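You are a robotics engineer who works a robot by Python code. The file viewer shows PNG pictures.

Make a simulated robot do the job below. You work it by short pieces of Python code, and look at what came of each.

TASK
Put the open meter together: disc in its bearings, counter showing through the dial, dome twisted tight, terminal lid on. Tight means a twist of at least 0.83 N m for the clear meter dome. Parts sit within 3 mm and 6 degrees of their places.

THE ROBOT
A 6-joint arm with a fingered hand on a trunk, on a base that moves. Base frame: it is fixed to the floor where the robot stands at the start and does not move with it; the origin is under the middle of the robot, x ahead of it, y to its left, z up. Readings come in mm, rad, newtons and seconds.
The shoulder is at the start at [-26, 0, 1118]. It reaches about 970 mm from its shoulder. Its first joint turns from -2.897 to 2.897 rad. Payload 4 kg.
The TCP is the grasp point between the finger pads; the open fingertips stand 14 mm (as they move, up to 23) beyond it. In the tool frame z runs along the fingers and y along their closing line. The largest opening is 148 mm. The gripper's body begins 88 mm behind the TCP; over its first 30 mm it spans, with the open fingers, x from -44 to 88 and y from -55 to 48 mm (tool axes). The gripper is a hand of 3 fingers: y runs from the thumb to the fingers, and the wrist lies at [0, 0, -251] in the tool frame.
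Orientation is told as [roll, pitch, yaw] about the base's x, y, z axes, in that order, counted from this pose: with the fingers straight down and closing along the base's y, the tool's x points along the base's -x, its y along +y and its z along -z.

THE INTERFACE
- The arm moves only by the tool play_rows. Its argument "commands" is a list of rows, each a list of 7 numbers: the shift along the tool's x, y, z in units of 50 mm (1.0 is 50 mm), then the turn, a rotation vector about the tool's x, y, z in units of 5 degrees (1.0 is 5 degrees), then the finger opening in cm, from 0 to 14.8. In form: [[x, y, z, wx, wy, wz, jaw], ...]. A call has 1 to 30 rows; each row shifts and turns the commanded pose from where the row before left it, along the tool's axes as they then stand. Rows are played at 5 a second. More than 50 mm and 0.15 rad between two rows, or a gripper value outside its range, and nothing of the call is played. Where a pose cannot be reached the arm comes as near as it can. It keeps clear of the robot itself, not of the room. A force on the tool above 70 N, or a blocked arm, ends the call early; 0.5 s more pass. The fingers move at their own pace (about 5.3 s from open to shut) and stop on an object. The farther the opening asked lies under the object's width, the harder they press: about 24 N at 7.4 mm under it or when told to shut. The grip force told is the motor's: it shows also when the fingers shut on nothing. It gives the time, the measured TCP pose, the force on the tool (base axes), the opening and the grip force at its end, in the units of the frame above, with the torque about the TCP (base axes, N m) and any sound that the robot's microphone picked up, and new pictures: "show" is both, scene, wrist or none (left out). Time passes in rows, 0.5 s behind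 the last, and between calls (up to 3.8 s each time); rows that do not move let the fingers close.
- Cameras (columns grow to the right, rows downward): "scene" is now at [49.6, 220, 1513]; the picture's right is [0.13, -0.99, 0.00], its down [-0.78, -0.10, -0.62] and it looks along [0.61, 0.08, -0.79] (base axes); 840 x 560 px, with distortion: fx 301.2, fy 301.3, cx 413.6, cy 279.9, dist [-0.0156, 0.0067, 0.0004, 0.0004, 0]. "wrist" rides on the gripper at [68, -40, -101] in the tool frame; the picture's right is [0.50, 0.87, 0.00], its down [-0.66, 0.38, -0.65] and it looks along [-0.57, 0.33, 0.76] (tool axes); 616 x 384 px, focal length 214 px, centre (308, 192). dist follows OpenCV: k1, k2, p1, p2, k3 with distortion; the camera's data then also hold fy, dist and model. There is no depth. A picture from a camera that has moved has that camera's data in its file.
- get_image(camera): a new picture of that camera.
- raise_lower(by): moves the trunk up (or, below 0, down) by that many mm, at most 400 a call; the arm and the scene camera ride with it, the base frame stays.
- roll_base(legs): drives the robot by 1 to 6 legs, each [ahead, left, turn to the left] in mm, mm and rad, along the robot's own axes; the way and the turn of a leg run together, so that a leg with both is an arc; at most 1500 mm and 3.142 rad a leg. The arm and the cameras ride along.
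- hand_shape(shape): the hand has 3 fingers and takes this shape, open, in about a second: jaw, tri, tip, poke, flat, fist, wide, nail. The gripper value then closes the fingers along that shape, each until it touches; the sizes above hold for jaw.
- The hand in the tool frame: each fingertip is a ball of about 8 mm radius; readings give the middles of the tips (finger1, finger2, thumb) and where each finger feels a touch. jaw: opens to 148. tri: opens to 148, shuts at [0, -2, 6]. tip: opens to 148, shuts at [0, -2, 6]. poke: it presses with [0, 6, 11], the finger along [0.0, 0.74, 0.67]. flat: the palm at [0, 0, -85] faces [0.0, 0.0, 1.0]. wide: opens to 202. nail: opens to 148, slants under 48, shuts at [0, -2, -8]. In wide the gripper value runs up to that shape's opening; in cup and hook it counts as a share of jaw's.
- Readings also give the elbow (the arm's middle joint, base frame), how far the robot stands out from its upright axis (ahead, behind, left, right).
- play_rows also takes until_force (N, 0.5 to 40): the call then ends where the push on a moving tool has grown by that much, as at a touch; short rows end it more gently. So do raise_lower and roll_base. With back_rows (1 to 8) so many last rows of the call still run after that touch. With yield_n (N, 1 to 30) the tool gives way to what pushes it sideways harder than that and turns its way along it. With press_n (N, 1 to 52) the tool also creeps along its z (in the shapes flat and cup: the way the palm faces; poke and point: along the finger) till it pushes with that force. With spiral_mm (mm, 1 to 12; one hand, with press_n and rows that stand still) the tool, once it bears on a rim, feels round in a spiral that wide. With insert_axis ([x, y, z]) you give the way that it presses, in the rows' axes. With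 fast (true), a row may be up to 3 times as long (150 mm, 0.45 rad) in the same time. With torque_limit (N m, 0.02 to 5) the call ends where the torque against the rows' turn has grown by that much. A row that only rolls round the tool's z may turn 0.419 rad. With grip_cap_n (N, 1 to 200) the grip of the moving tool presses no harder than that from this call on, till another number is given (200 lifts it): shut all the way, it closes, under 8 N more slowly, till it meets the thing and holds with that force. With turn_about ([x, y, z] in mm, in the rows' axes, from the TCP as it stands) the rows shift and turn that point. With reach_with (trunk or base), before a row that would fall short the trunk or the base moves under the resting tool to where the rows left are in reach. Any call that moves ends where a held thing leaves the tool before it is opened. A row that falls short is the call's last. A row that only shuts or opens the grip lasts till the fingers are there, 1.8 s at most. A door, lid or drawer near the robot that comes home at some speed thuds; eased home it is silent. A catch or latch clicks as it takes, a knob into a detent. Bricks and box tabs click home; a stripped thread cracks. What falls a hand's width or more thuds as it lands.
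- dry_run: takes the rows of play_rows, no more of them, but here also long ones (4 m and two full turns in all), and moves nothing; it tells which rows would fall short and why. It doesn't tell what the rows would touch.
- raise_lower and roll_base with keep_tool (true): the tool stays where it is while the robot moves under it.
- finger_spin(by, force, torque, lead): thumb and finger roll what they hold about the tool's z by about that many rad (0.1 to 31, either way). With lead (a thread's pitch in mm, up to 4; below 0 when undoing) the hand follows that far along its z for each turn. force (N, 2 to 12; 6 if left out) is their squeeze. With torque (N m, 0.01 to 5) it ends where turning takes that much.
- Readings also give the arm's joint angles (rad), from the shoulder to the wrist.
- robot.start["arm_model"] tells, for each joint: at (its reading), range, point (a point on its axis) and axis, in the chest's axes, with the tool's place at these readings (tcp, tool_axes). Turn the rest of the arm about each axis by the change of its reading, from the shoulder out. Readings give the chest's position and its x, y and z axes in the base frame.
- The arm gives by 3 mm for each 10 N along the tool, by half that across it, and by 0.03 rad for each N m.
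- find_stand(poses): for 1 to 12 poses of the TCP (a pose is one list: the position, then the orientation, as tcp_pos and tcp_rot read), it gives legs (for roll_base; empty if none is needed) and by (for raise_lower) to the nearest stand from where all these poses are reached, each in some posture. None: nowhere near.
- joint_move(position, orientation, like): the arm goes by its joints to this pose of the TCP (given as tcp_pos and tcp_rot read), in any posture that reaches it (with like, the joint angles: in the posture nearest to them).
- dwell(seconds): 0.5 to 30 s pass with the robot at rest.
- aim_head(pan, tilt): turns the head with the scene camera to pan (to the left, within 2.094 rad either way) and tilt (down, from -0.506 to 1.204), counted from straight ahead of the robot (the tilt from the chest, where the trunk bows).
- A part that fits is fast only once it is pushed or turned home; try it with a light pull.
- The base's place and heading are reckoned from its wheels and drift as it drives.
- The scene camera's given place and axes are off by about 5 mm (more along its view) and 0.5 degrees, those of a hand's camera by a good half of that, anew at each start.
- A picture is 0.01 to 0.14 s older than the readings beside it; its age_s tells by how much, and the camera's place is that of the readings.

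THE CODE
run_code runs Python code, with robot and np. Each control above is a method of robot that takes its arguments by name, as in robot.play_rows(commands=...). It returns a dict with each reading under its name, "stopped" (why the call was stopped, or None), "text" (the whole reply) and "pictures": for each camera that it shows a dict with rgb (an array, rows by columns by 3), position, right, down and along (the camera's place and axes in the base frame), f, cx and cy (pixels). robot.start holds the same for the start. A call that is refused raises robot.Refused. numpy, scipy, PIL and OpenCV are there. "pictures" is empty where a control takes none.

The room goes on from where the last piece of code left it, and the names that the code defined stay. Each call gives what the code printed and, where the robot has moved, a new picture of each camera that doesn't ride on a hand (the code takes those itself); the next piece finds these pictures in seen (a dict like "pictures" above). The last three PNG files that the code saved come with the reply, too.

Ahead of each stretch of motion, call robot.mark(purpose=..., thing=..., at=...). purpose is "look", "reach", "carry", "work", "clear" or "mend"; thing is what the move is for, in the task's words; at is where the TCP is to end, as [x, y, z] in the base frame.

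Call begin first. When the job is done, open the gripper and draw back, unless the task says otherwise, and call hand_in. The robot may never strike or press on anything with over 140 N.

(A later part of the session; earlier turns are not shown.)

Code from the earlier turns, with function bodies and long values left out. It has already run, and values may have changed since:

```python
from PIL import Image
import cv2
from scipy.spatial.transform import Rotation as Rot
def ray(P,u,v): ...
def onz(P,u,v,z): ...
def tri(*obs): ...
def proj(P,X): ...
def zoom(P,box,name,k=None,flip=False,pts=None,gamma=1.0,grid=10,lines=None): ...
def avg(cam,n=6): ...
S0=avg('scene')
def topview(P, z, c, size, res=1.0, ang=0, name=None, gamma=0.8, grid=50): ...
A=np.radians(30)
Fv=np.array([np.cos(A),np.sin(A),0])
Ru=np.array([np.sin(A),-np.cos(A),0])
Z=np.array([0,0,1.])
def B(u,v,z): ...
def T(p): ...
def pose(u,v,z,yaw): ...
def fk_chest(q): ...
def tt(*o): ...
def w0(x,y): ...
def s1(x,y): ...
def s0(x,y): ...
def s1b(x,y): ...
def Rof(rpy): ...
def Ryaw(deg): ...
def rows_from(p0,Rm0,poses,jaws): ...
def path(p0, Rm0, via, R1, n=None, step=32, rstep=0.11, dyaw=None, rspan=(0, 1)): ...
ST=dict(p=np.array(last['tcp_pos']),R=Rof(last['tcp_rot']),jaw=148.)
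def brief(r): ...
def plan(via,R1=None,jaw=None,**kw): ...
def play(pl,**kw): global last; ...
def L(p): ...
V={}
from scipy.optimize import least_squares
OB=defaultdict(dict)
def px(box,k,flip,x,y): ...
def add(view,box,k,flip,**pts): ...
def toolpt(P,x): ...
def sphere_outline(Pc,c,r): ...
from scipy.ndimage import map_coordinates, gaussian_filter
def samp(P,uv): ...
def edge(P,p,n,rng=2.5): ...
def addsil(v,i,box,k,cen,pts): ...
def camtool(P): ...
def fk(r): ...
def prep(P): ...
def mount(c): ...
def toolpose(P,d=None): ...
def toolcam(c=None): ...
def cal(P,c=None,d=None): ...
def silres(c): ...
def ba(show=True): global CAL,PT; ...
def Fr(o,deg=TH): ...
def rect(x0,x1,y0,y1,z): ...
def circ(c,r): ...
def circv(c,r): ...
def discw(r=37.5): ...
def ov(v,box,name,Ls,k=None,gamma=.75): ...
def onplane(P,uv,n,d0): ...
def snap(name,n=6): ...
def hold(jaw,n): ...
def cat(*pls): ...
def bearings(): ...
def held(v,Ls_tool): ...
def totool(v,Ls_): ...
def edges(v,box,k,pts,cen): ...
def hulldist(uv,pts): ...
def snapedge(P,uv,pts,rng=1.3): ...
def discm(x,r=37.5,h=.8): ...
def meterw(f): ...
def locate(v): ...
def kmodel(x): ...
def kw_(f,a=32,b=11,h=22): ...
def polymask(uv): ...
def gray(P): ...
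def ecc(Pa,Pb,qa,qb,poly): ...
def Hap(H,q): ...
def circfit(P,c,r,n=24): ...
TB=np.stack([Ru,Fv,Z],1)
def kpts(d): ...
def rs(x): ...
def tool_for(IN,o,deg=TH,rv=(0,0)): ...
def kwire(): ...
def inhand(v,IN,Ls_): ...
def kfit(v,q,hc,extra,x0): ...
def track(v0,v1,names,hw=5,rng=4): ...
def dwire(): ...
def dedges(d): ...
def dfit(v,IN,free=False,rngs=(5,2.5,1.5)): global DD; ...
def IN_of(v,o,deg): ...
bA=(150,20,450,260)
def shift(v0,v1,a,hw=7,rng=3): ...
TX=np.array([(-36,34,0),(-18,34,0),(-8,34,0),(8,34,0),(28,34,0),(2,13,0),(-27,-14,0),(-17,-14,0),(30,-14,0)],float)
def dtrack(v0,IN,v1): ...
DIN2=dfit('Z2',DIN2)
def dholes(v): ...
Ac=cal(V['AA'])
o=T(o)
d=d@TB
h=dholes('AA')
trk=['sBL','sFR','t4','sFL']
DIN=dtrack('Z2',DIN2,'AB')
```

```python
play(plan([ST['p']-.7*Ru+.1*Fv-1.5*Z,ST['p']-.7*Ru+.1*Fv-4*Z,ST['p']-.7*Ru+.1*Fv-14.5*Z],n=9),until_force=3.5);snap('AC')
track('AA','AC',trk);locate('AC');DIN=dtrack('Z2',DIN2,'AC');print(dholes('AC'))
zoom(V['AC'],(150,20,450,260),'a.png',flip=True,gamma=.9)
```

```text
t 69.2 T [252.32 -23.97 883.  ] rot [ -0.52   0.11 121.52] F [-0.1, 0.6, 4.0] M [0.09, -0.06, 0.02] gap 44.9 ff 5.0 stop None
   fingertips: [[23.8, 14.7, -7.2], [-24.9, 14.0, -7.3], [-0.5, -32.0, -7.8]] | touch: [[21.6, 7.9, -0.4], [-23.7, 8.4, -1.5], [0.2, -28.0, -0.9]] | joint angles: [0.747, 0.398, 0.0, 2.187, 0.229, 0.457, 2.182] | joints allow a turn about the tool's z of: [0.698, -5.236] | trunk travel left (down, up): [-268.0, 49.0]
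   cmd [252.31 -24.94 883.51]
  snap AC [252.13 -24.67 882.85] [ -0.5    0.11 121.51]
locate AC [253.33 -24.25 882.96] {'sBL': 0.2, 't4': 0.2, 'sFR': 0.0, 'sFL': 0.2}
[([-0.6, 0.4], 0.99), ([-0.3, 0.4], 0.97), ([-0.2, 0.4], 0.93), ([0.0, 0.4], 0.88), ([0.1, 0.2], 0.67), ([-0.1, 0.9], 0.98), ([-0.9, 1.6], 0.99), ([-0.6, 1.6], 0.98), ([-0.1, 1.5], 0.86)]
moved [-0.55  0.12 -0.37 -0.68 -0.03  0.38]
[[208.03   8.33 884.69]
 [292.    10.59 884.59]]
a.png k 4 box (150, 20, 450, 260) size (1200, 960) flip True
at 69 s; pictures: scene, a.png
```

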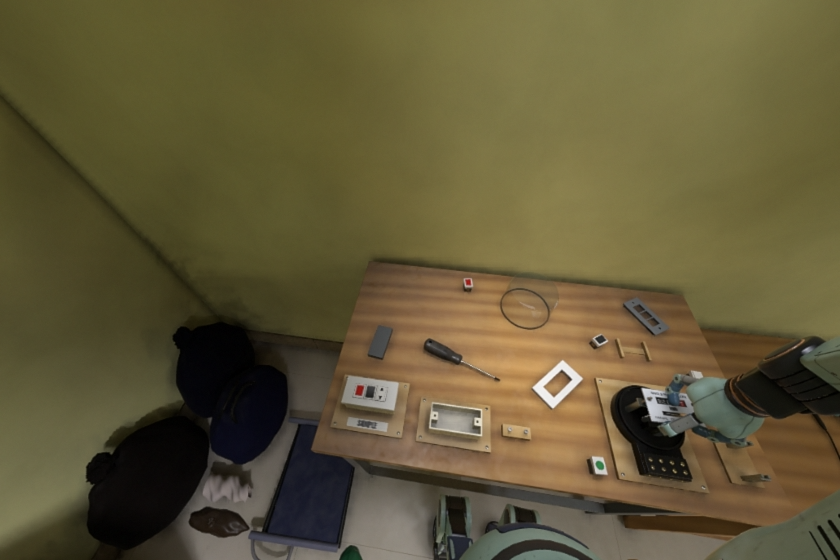

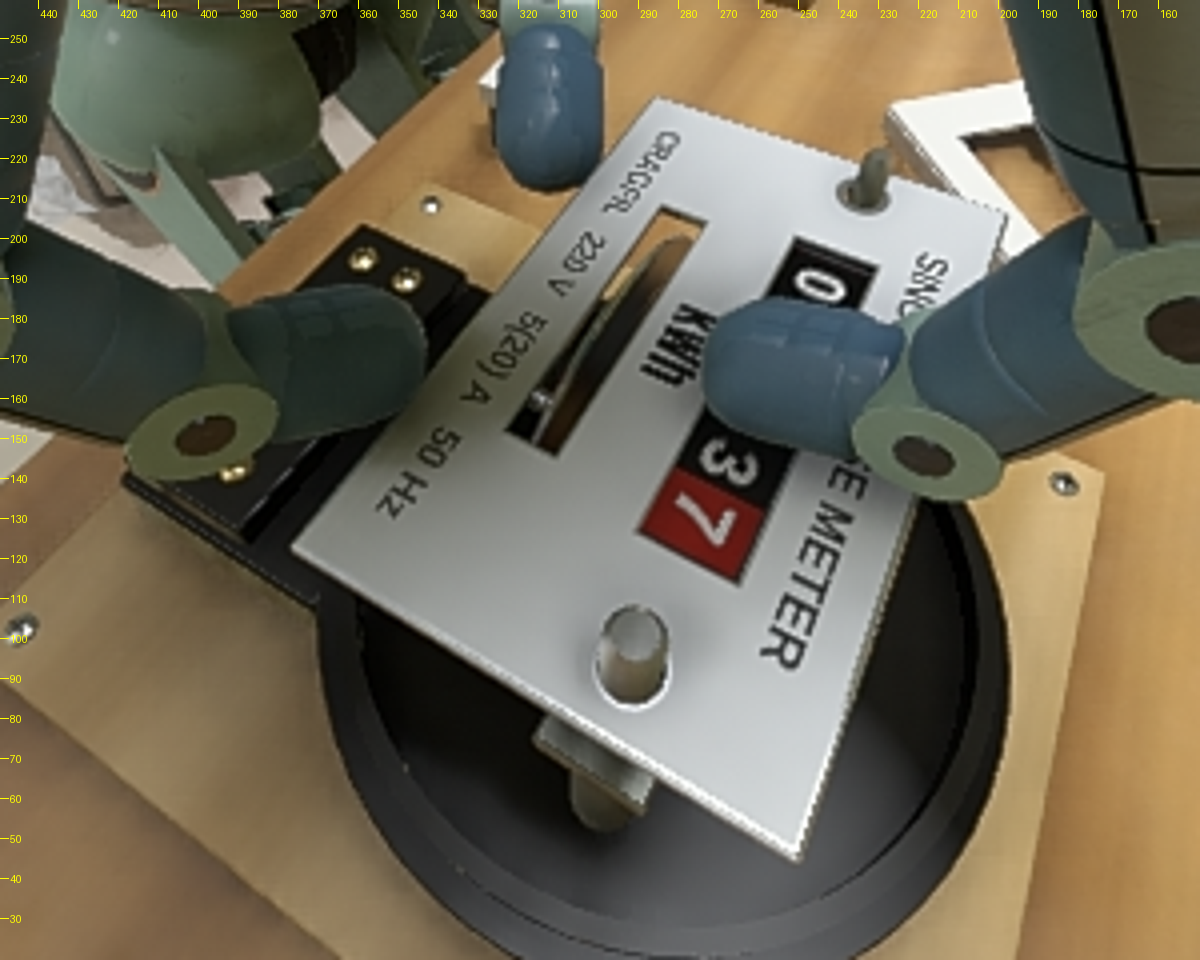

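```python
robot.mark(purpose='clear',thing='dial',at=L(ST['p']+45*Z))
play(hold(49,2))
play(plan([ST['p']+14*Z],n=3));snap('AD')
track('AA','AD',trk);locate('AD')
fd2=Fr((250.1,9.5,883.5),181.1)
ov('AD',(150,20,450,260),'a.png',[fd2(l) for l in dwire()],gamma=.9)
```

```text
t 70.5 T [252.27 -24.06 883.3 ] rot [ -0.74   0.23 121.52] F [-1.3, -0.9, 4.9] M [0.05, -0.16, -0.03] gap 46.9 ff 0.1 stop None
   mean force: [-0.68, 0.16, 3.39] | fingertips: [[25.8, 14.6, -8.5], [-26.9, 14.7, -8.2], [-0.7, -32.9, -8.2]] | touch: [-, -, [-1.6, -27.7, -1.2]] | joint angles: [0.749, 0.396, 0.0, 2.189, 0.232, 0.454, 2.178] | joints allow a turn about the tool's z of: [0.698, -5.236] | trunk travel left (down, up): [-268.0, 49.0]
   cmd [252.31 -24.94 883.51]
t 71.5 T [252.13 -25.71 896.7 ] rot [ -0.52   0.17 121.47] F [-0.4, 0.4, 0.1] M [-0.01, -0.01, 0.0] gap 49.2 ff 0.1 stop None
   fingertips: [[28.3, 15.8, -7.2], [-28.3, 16.3, -7.4], [-0.7, -32.9, -8.2]] | joint angles: [0.75, 0.365, 0.0, 2.185, 0.211, 0.49, 2.197] | joints allow a turn about the tool's z of: [0.698, -5.236] | trunk travel left (down, up): [-268.0, 49.0]
   cmd [252.31 -24.94 897.51]
  snap AD [252.42 -25.37 896.59] [ -0.51   0.16 121.39]
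locate AD [253.46 -24.91 896.3 ] {'sBL': 0.1, 't4': 0.1, 'sFR': 0.0, 'sFL': 0.0}
a.png k 4 box (150, 20, 450, 260) size (1200, 960) flip True
at 72 s; pictures: scene, a.png
```

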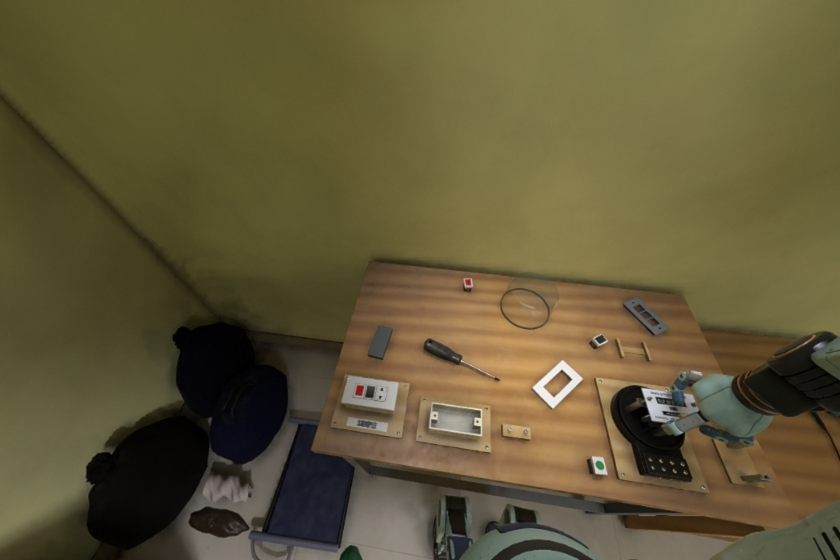

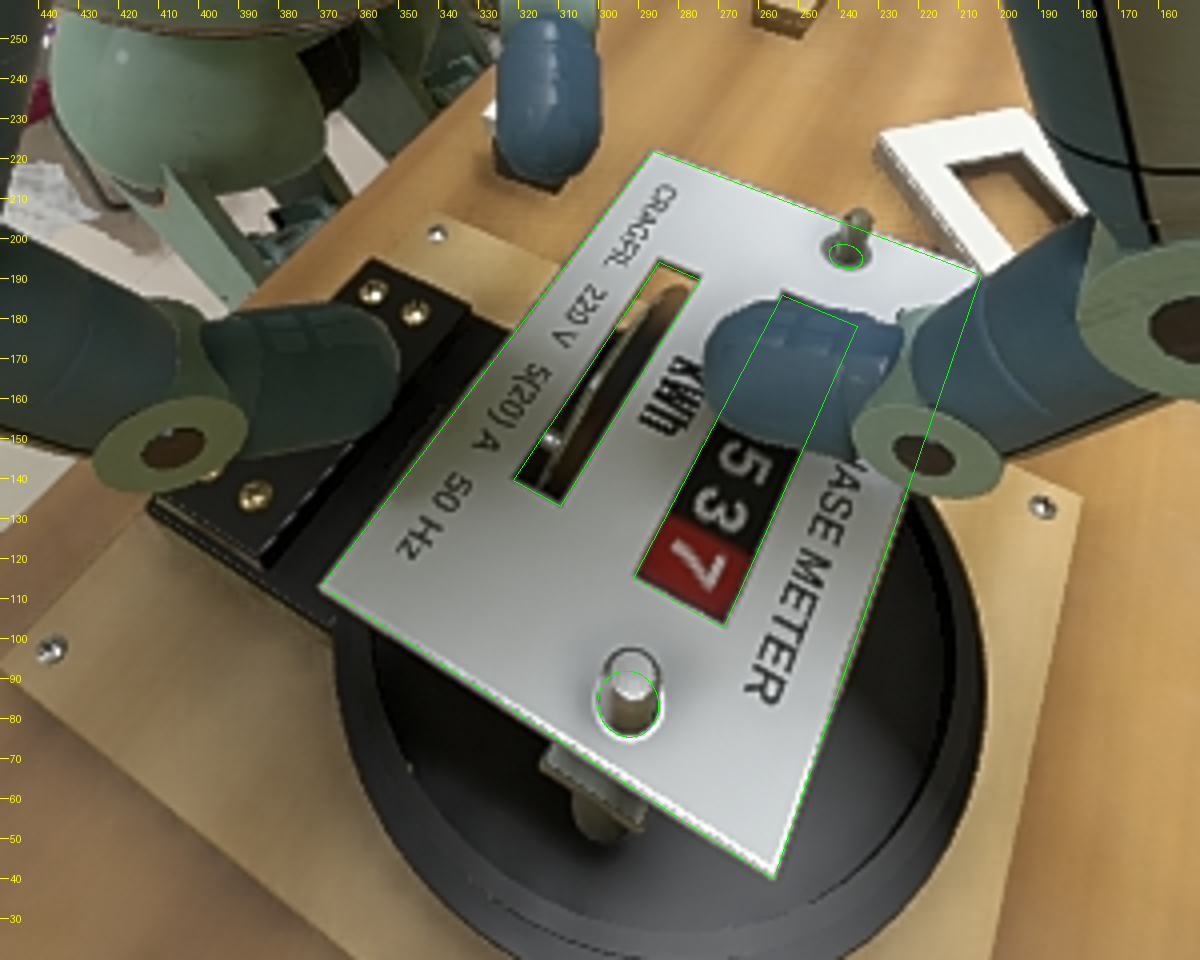

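```python
ims=[topview(cal(V[v]),782,B(10,260,0),(220,220),.4,A,None,grid=20,gamma=.9) for v in('S','W1','A','B','U','AA')]
def mosaic(ims,n,name):
    w,h=ims[0].size;M=Image.new('RGB',(w*n,h*((len(ims)+n-1)//n)))
    for i,m in enumerate(ims): M.paste(m,(w*(i%n),h*(i//n)))
    M.save(name)
mosaic(ims,3,'a.png')
mosaic([topview(cal(V[v]),808,B(250.5,-3.9,0),(170,170),.3,A,None,grid=20,gamma=.5) for v in('A','B','J','O','U','AD')],3,'b.png')
zoom(V['C'],(390,0,616,110),'c.png',k=6,flip=True,gamma=.5)
```

```text
c.png k 6 box (390, 0, 616, 110) size (1356, 660) flip True
at 72 s; pictures: a.png, b.png, c.png
```

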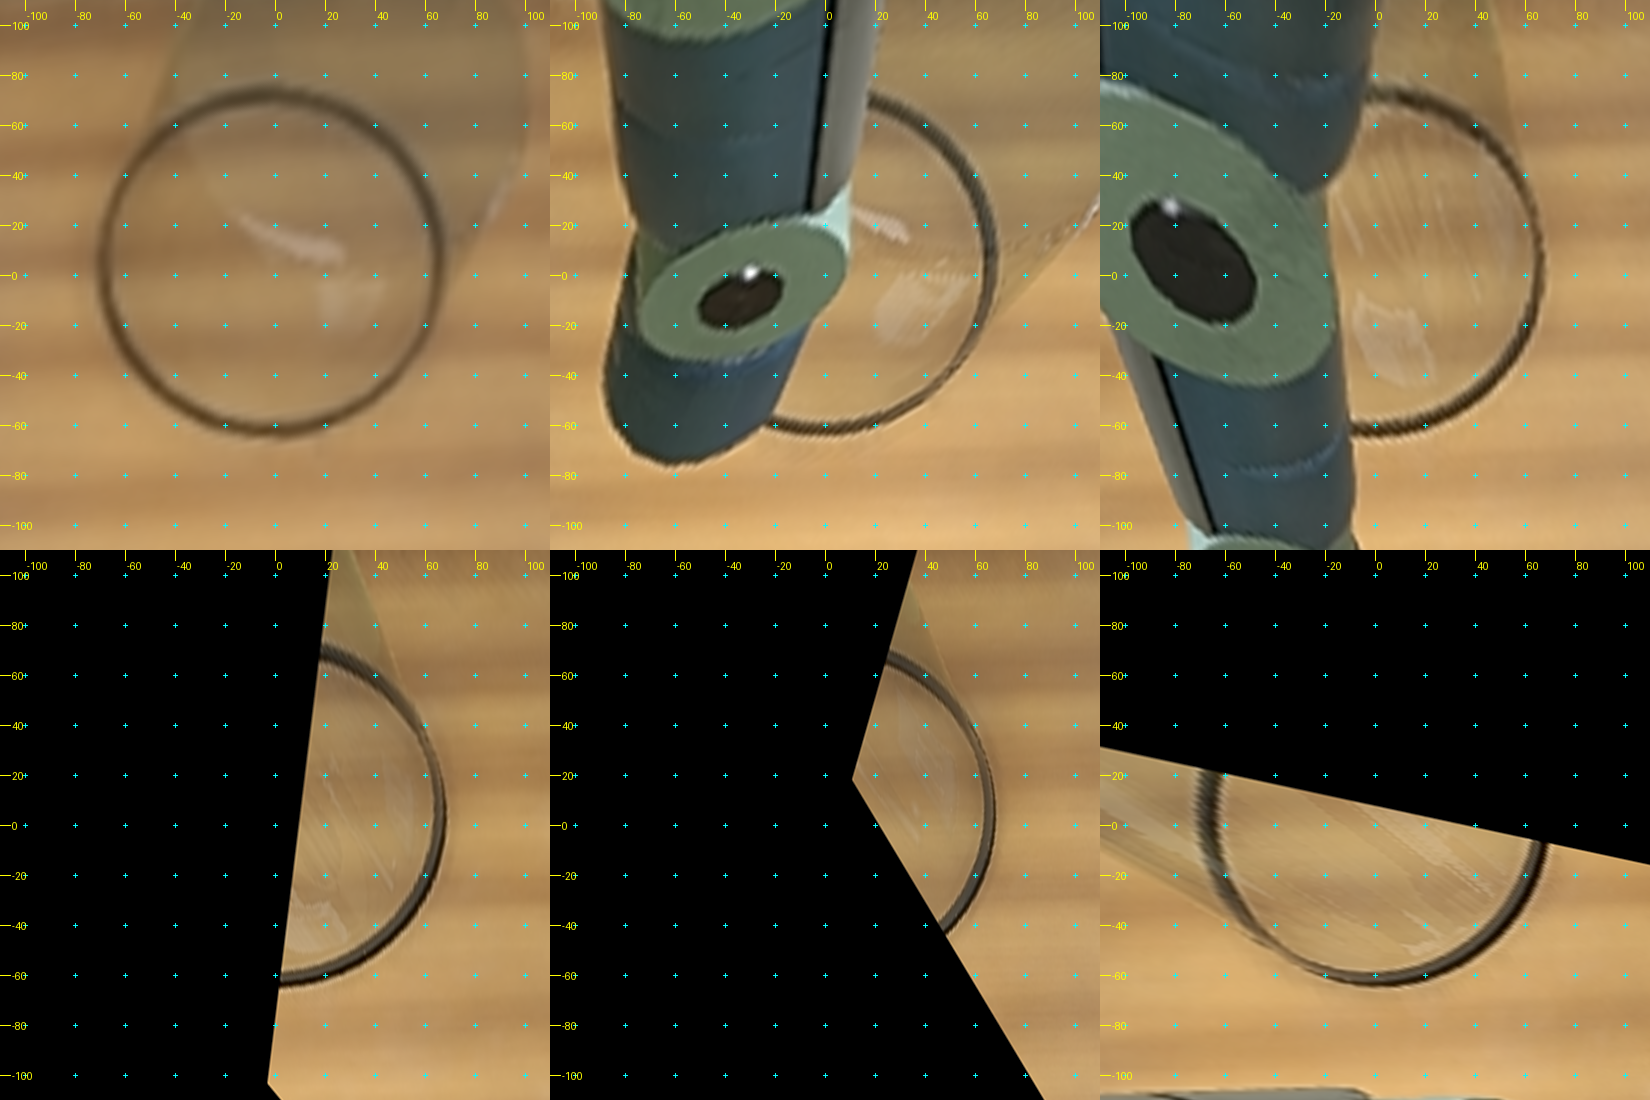

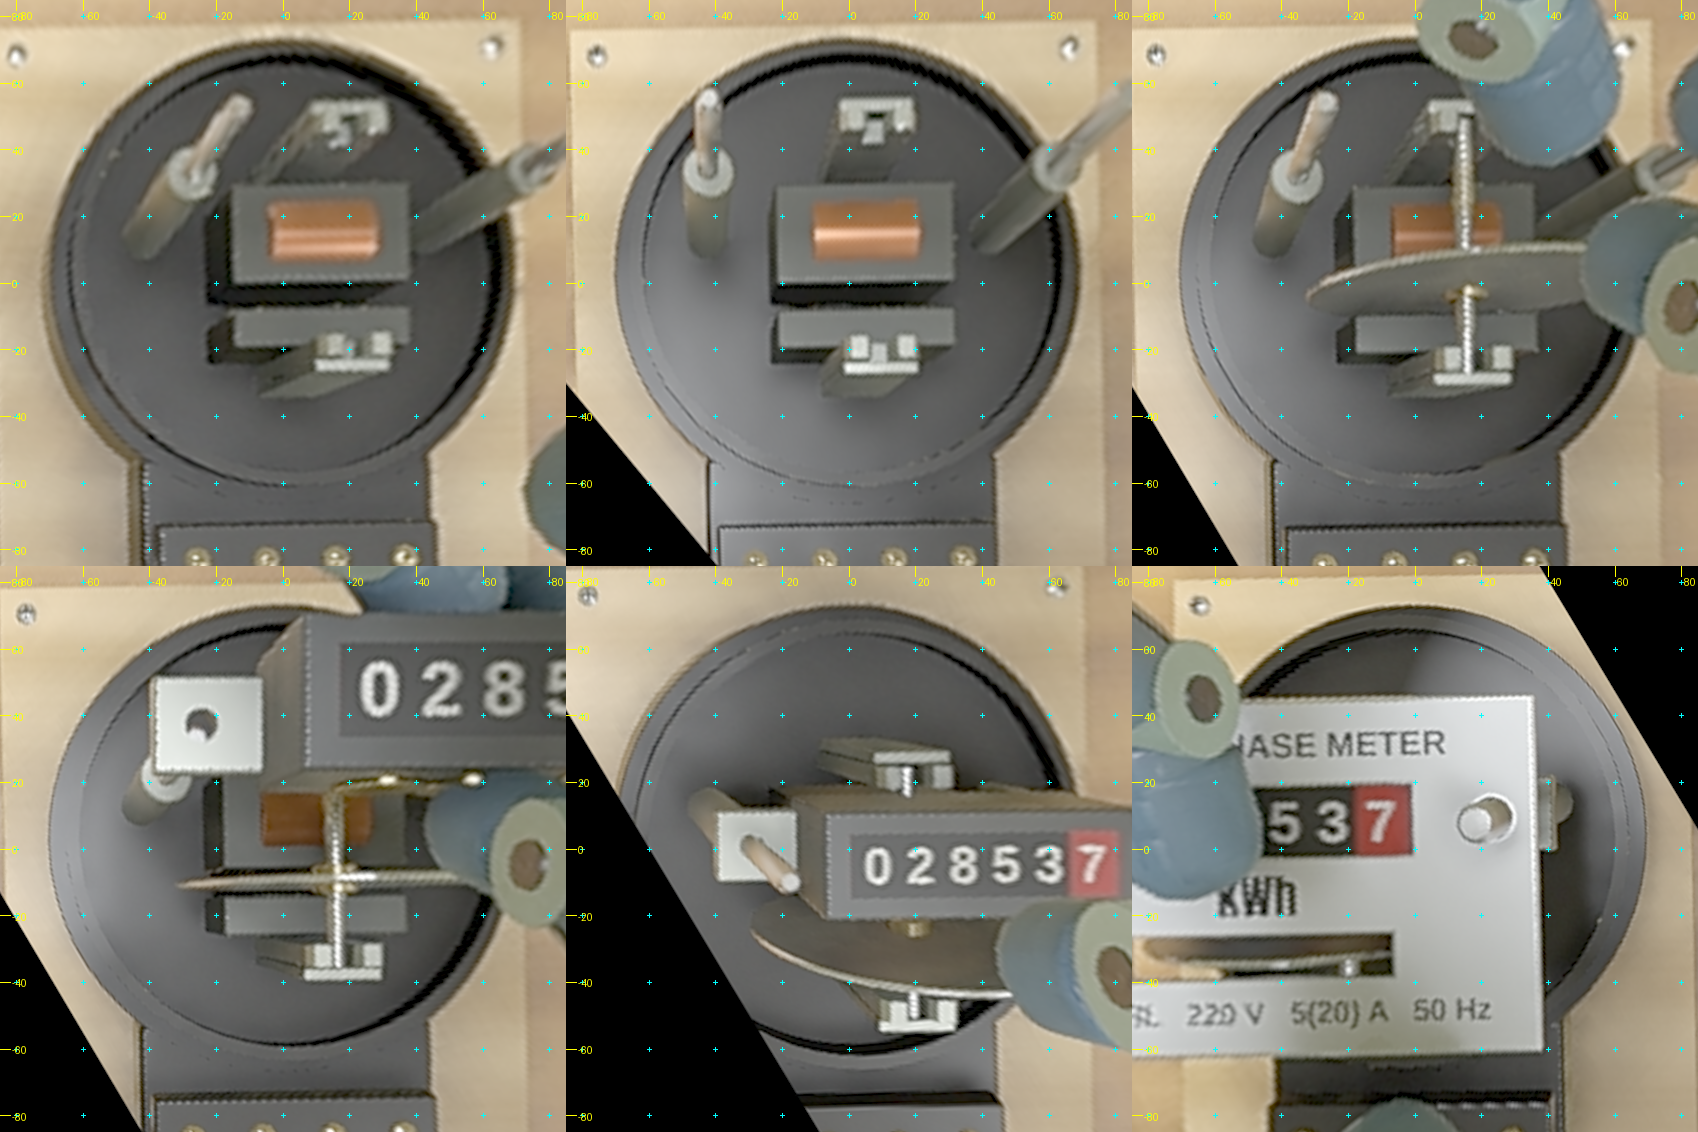

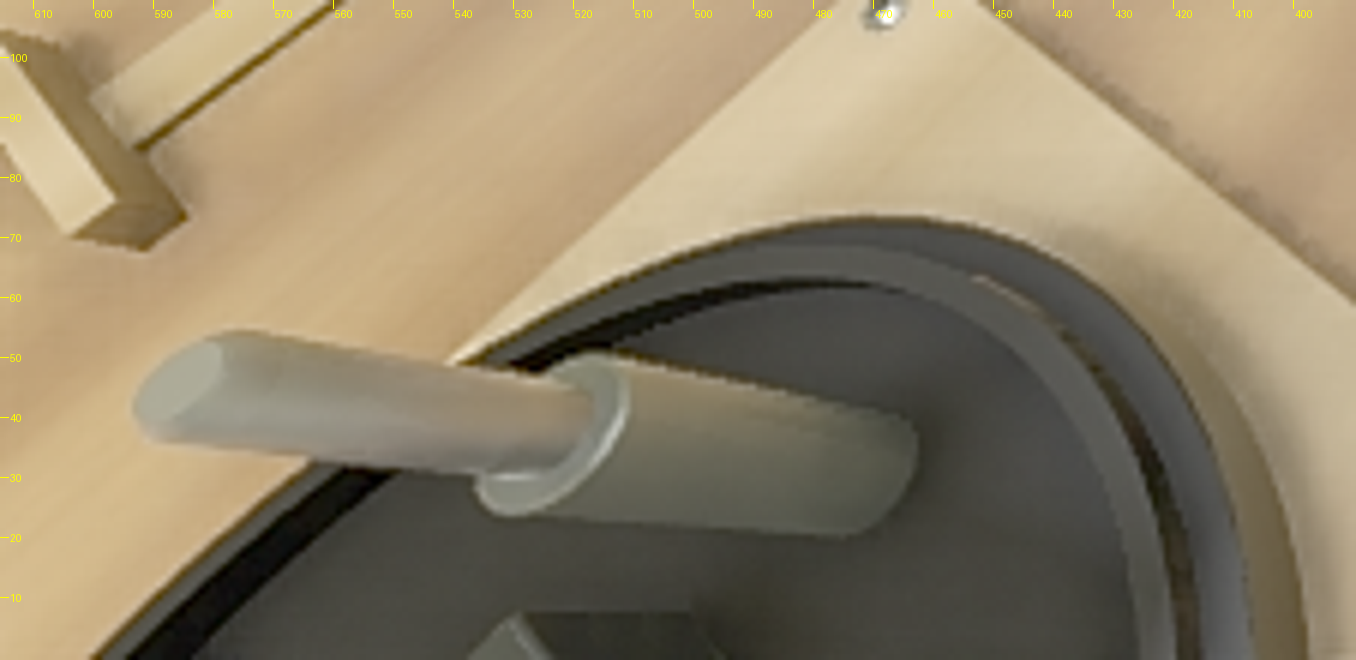

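```python
def enh(P,box,name,k,lines=None,gain=4):
    Q=dict(P);a=P['rgb'];b=gaussian_filter(a,(8,8,0));Q['rgb']=np.clip(128+gain*(a-b),0,255);zoom(Q,box,name,k=k,flip=P.get('dist') is None,lines=lines)
fo=Fr((8.6,264.6,780))
Ld=[fo(circ((0,0,z),69)) for z in(0,95)]
enh(V['S'],(485,255,575,340),'a.png',11,[proj(cal(V['S']),l) for l in Ld])
enh(V['W1'],(40,60,170,185),'b.png',8,[proj(cal(V['W1']),l) for l in Ld])
enh(S0,(320,190,395,260),'c.png',12)
```

```text
a.png k 11 box (485, 255, 575, 340) size (990, 935) flip False
b.png k 8 box (40, 60, 170, 185) size (1040, 1000) flip True
c.png k 12 box (320, 190, 395, 260) size (900, 840) flip False
at 72 s; pictures: a.png, b.png, c.png
```

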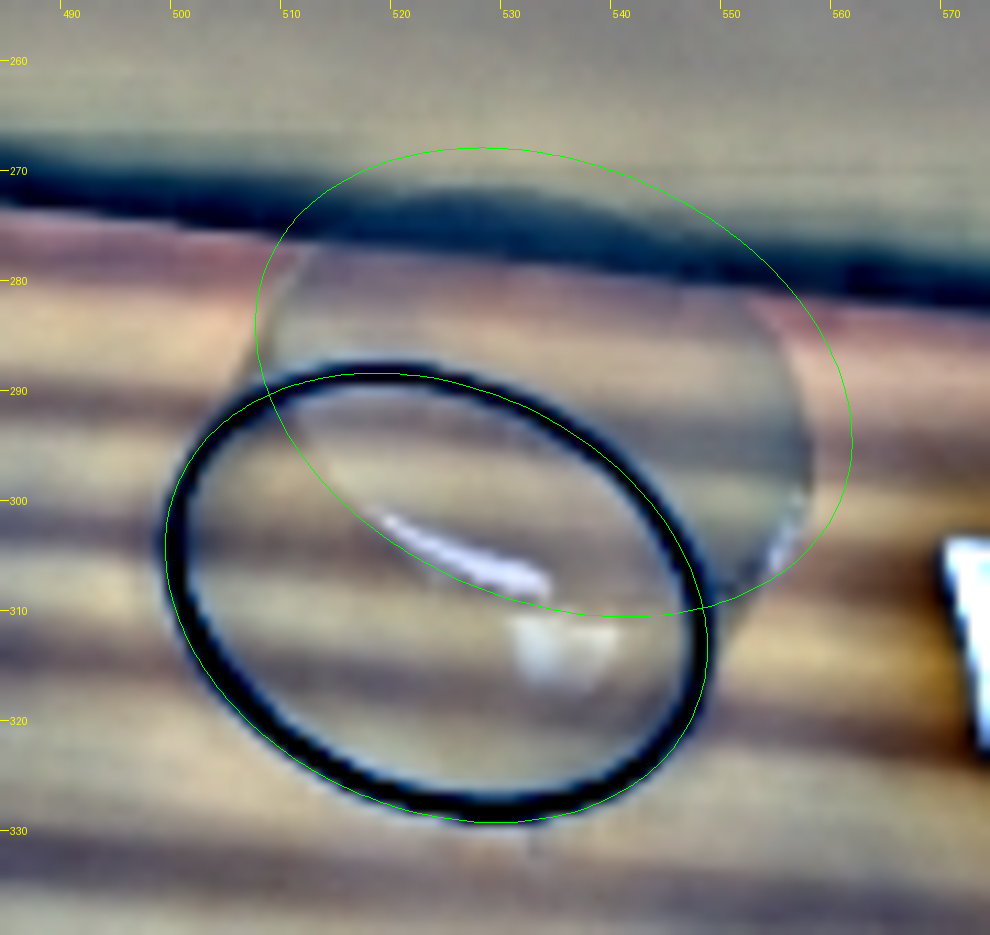

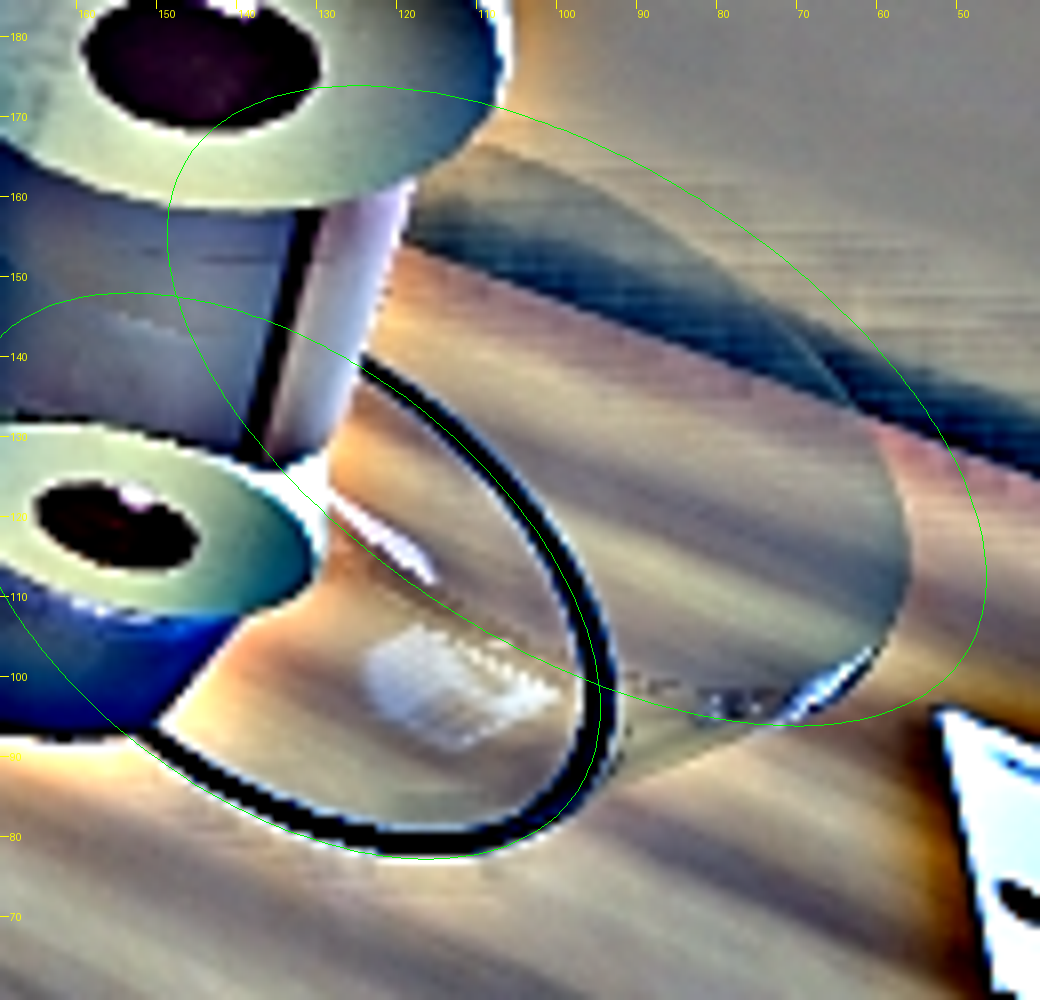

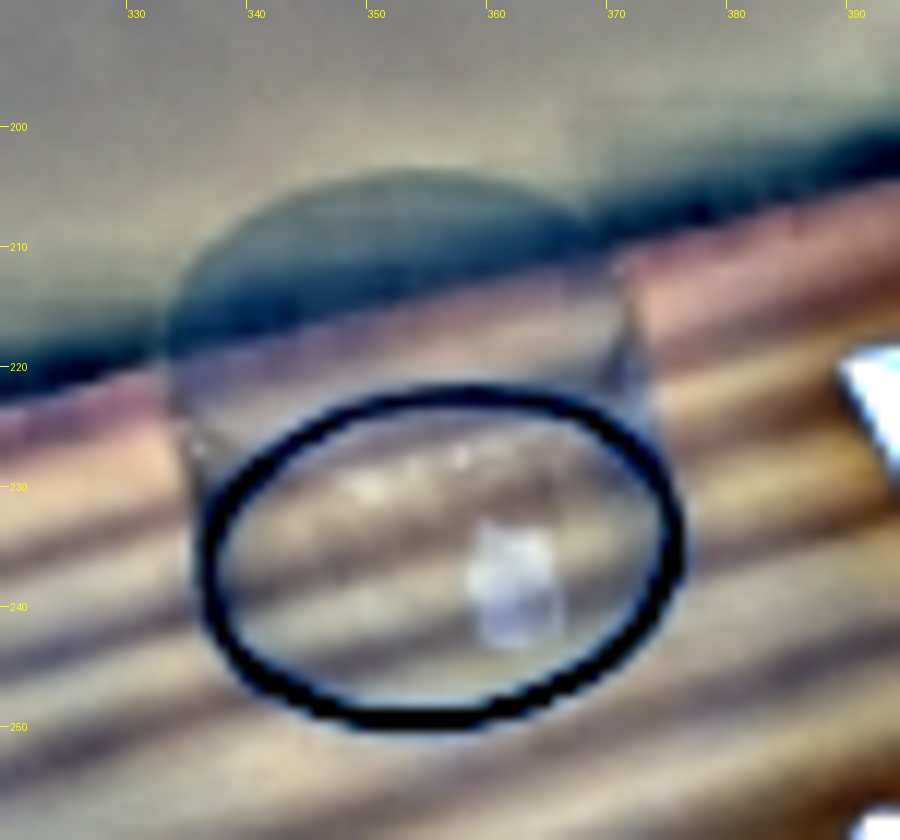

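```python
def domepts(x):
    R1,H,rc=x;a=np.linspace(0,np.pi/2,7)
    return np.vstack([circ((0,0,0),68)]+[circ((0,0,H-rc+rc*np.sin(t)),R1-rc+rc*np.cos(t)) for t in a])
sS=[px((485,255,575,340),11,False,*q) for q in[(240,385),(275,305),(310,250),(490,187),(620,210),(750,298),(795,370),(813,460),(800,545),(760,600)]]
sW=[px((40,60,170,185),8,True,*q) for q in[(480,143),(600,185),(700,248),(800,335),(865,420),(905,510),(910,580),(875,655),(800,718),(720,752),(640,782)]]
for rc in(5,10,15,20):
    s=least_squares(lambda x:np.r_[hulldist(proj(cal(V['S']),fo(domepts([*x,rc]))),sS),hulldist(proj(cal(V['W1']),fo(domepts([*x,rc]))),sW)],[68,90]);print(rc,s.x,np.std(s.fun))
robot.mark(purpose='reach',thing='dome',at=L(B(8.6,264.6,905)))
play(plan([B(250,-22,925),B(238,-8,935)],n=4))
last=robot.hand_shape(shape='tri');brief(last);ST['jaw']=148.;snap('AE')
pl=plan([B(15,258,965),B(8.6,264.6,905)],Ryaw(-90),n=23,dyaw=148.5);print(np.abs(pl[0]).max(0))
play(pl,grip_cap_n=200);snap('AF')
zoom(V['AE'],(150,0,450,240),'a.png',flip=True,gamma=.9)
ov('AF',(0,0,616,384),'b.png',[fo(circ((0,0,z),69)) for z in(0,)],gamma=.9)
enh(V['AF'],(100,0,520,300),'c.png',3,gain=3)
```

```text
5 [64.37 90.23] 0.5247003433669856
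10 [64.7  92.83] 0.44306229166885075
15 [65.02 95.45] 0.3748568336278576
20 [65.32 98.1 ] 0.3351518591937175
t 72.7 T [236.62  -7.17 933.8 ] rot [ -0.4    0.17 121.47] F [-0.6, 1.5, -0.9] M [-0.02, -0.01, 0.03] gap 49.2 ff 0.1 stop None
   fingertips: [[28.3, 15.8, -7.2], [-28.3, 16.3, -7.4], [0.7, -32.0, -7.8]] | joint angles: [0.7, 0.283, 0.0, 2.159, 0.166, 0.592, 2.299] | joints allow a turn about the tool's z of: [0.698, -5.236] | trunk travel left (down, up): [-268.0, 49.0]
   cmd [238.  -8. 935.]
t 73.6 T [236.67  -7.08 933.7 ] rot [ -0.4    0.06 121.47] F [0.7, 1.1, -0.3] M [-0.03, 0.01, 0.0] gap 142.2 ff 0.1 stop None
   fingertips: [[69.7, 41.1, 6.2], [-69.8, 40.1, 6.3], [0.1, -81.0, 6.5]] | joint angles: [0.7, 0.283, 0.0, 2.157, 0.168, 0.592, 2.295] | trunk travel left (down, up): [-268.0, 49.0]
  snap AE [237.    -7.17 933.35] [ -0.44   0.05 121.44]
[ 0.38  0.4   0.15  0.    0.01  1.61 14.8 ]
t 78.6 T [  8.93 264.47 903.2 ] rot [  0.34  -0.11 -90.01] F [0.2, -0.1, -0.4] M [-0.02, -0.01, 0.03] gap 146.8 ff 0.1 stop None
   fingertips: [[71.1, 40.7, 6.0], [-70.7, 41.4, 5.9], [-0.7, -82.3, 6.5]] | joint angles: [0.051, 0.677, 0.0, 1.447, 0.003, 0.873, 0.485] | joints allow a turn about the tool's z of: [2.443, -3.491] | trunk travel left (down, up): [-268.0, 49.0]
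   cmd [  8.6 264.6 905. ]
  snap AF [  9.21 264.52 903.28] [  0.38  -0.09 -90.03]
a.png k 4 box (150, 0, 450, 240) size (1200, 960) flip True
b.png k 2 box (0, 0, 616, 384) size (1232, 768) flip True
c.png k 3 box (100, 0, 520, 300) size (1260, 900) flip True
at 79 s; pictures: scene, a.png, b.png, c.png
```

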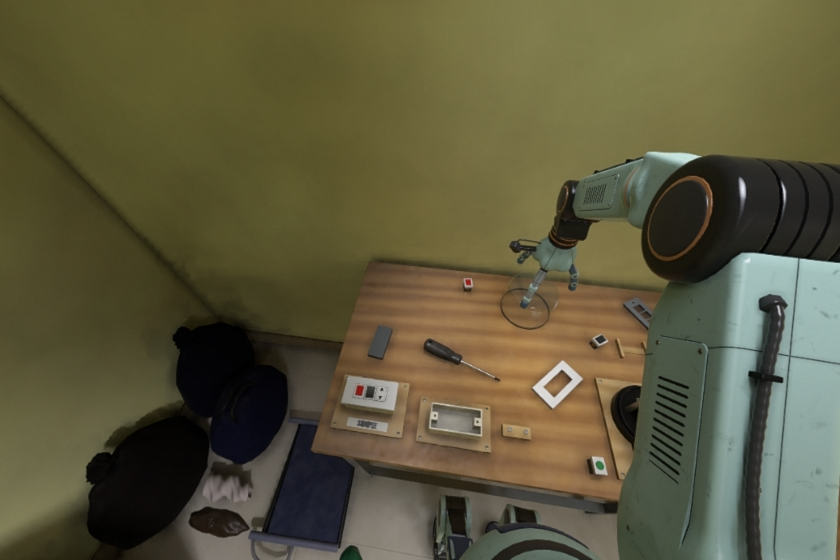

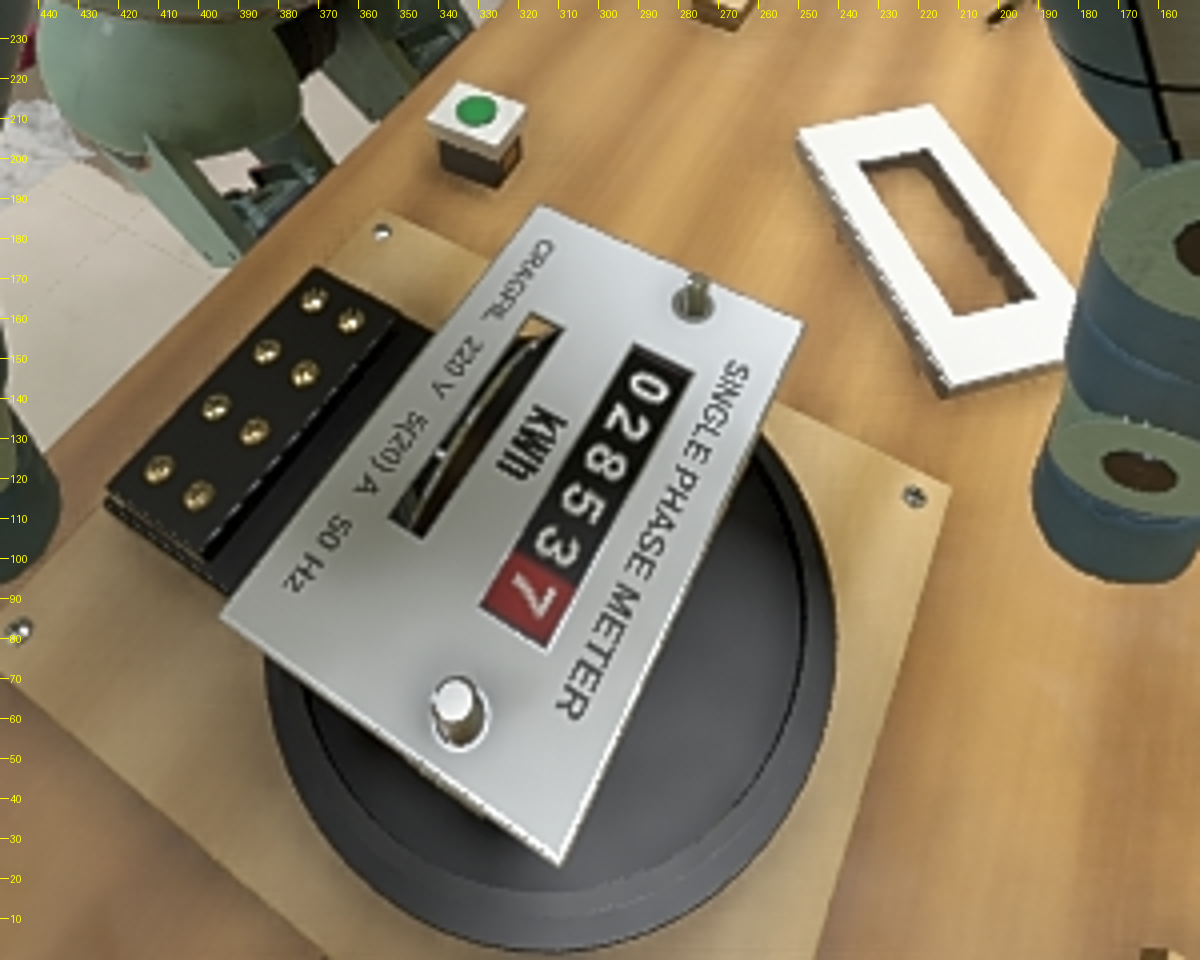

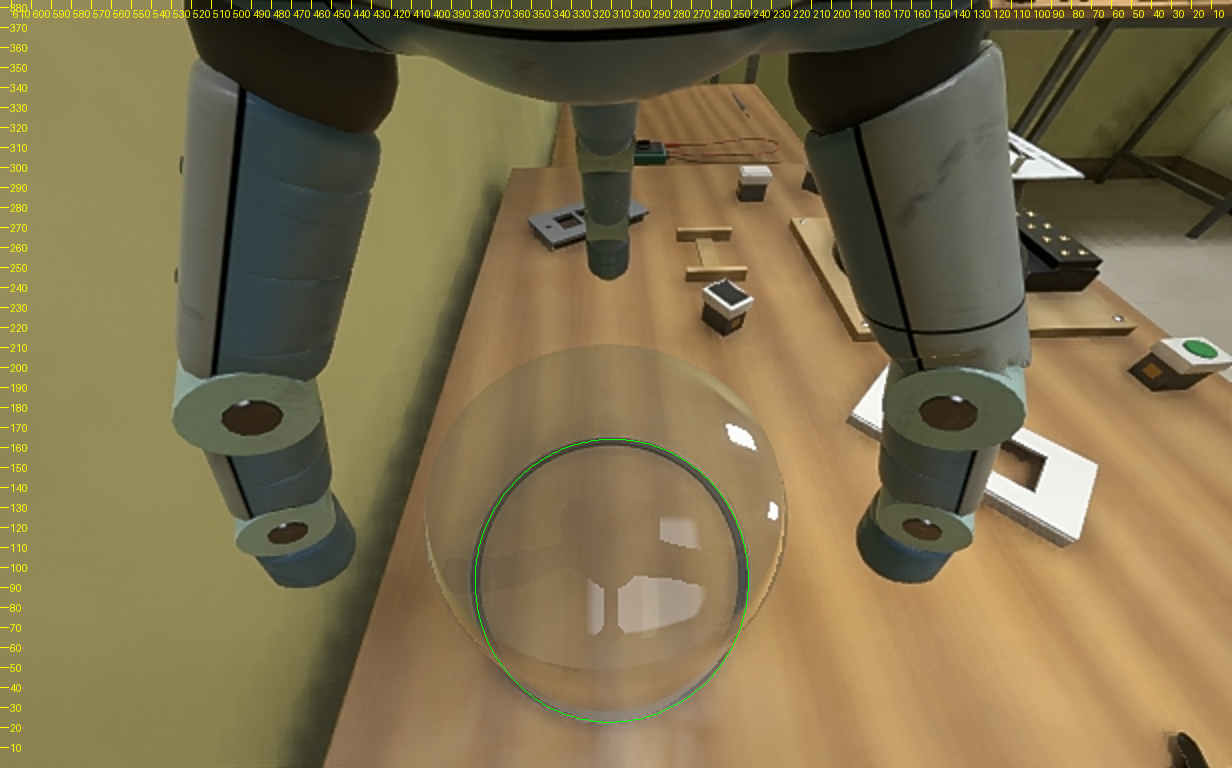

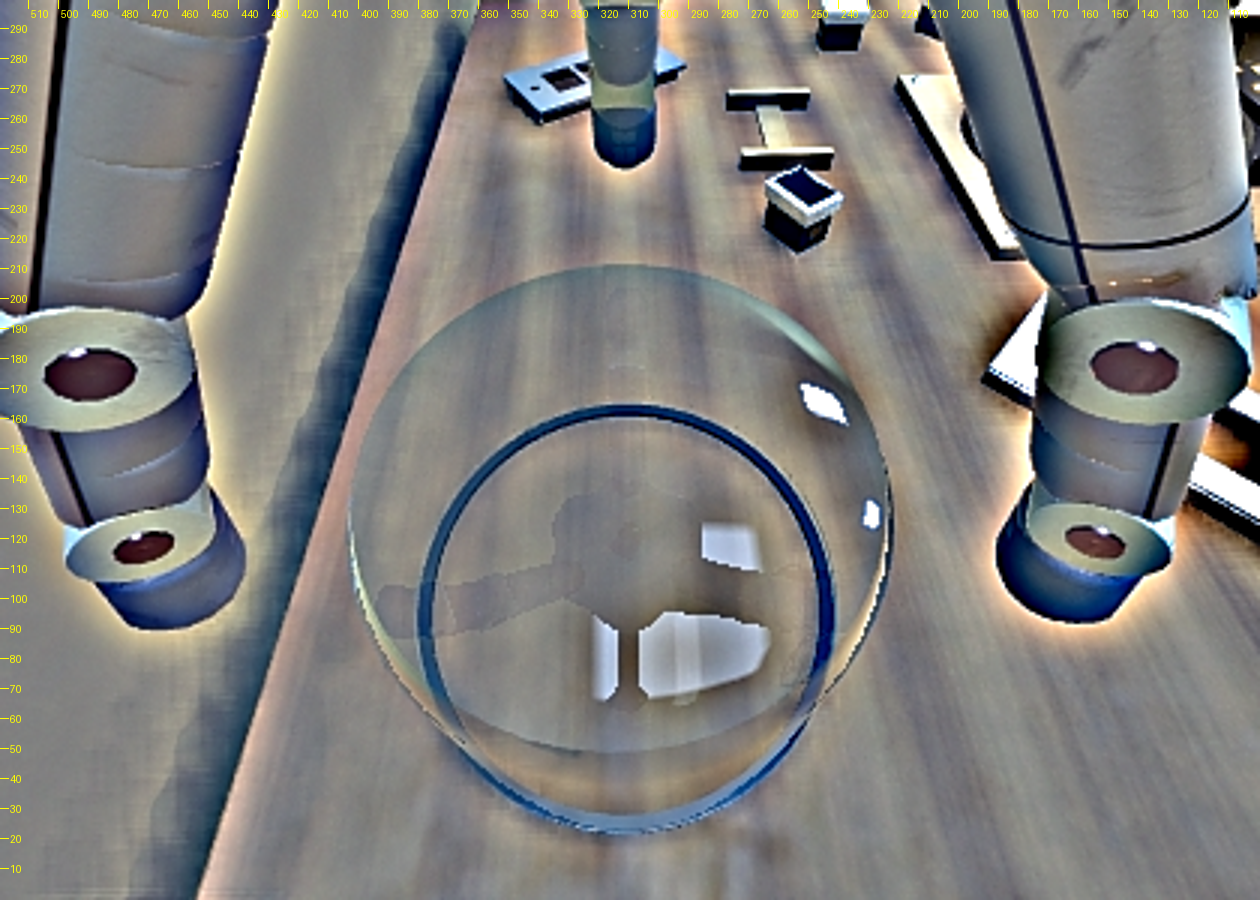

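```python
sF=[px((100,0,520,300),3,True,*q) for q in[(620,264),(520,280),(440,328),(375,410),(349,510),(365,610),(410,690),(720,280),(800,325),(865,410),(893,515),(878,610),(835,685)]]
s=least_squares(lambda x:np.r_[hulldist(proj(cal(V['S']),fo(domepts(x))),sS),hulldist(proj(cal(V['W1']),fo(domepts(x))),sW),hulldist(proj(cal(V['AF']),fo(domepts(x))),sF)],[66,94,12]);print(s.x,np.std(s.fun))
def ringpts(v,c,Rm,r,rng=4,n=72):
    P=V[v];Pc=cal(P);a=np.arange(n)*2*np.pi/n;e=np.stack([np.cos(a),np.sin(a),0*a],1)@Rm.T;uv=proj(Pc,c+r*e);nn=proj(Pc,c+(r+.5)*e)-uv;nn/=np.linalg.norm(nn,axis=1)[:,None]
    ts=np.arange(-rng,rng+.01,.1);E=[]
    for p,q in zip(uv,nn):
        g=np.gradient(gaussian_filter(samp(P,p+ts[:,None]*q)[:,0],4,mode='nearest'));E.append([p+ts[np.argmax(g)]*q,p+ts[np.argmin(g)]*q])
    return np.array(E)
E=ringpts('AF',B(8.6,264.6,782),TB,67,5)
for i in(0,1):
    X=np.array([T(onz(cal(V['AF']),*e,782)) for e in E[:,i]]);print(cv2.fitEllipse(X[:,:2].astype(np.float32)))
g=B(8.4,264.8,849)
robot.mark(purpose='reach',thing='dome',at=L(g))
play(plan([g],n=7),until_force=6);snap('AG')
ov('AG',(60,0,556,330),'a.png',[fo(circ((0,0,z),69)) for z in(0,)],gamma=.9)
```

```text
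[65.66 99.21 23.22] 0.7856702661506053
((8.617399215698242, 265.78375244140625), (137.87393188476562, 138.78277587890625), 159.6129608154297)
((6.068240165710449, 265.7615051269531), (128.96556091308594, 132.14950561523438), 90.93745422363281)
t 81.3 T [  9.4  263.27 847.3 ] rot [  0.34  -0.11 -90.13] F [0.3, 0.1, -0.5] M [0.05, 0.0, 0.02] gap 146.8 ff 0.1 stop None
   fingertips: [[71.1, 40.7, 6.0], [-70.7, 41.4, 5.9], [-0.7, -82.3, 6.5]] | joint angles: [0.049, 0.77, 0.0, 1.454, 0.003, 0.773, 0.489] | joints allow a turn about the tool's z of: [2.443, -3.491] | trunk travel left (down, up): [-268.0, 49.0]
   cmd [  8.4 264.8 849. ]
  snap AG [  9.12 263.09 847.34] [  0.39  -0.08 -90.14]
a.png k 2 box (60, 0, 556, 330) size (992, 660) flip True
at 81 s; pictures: scene, a.png
```

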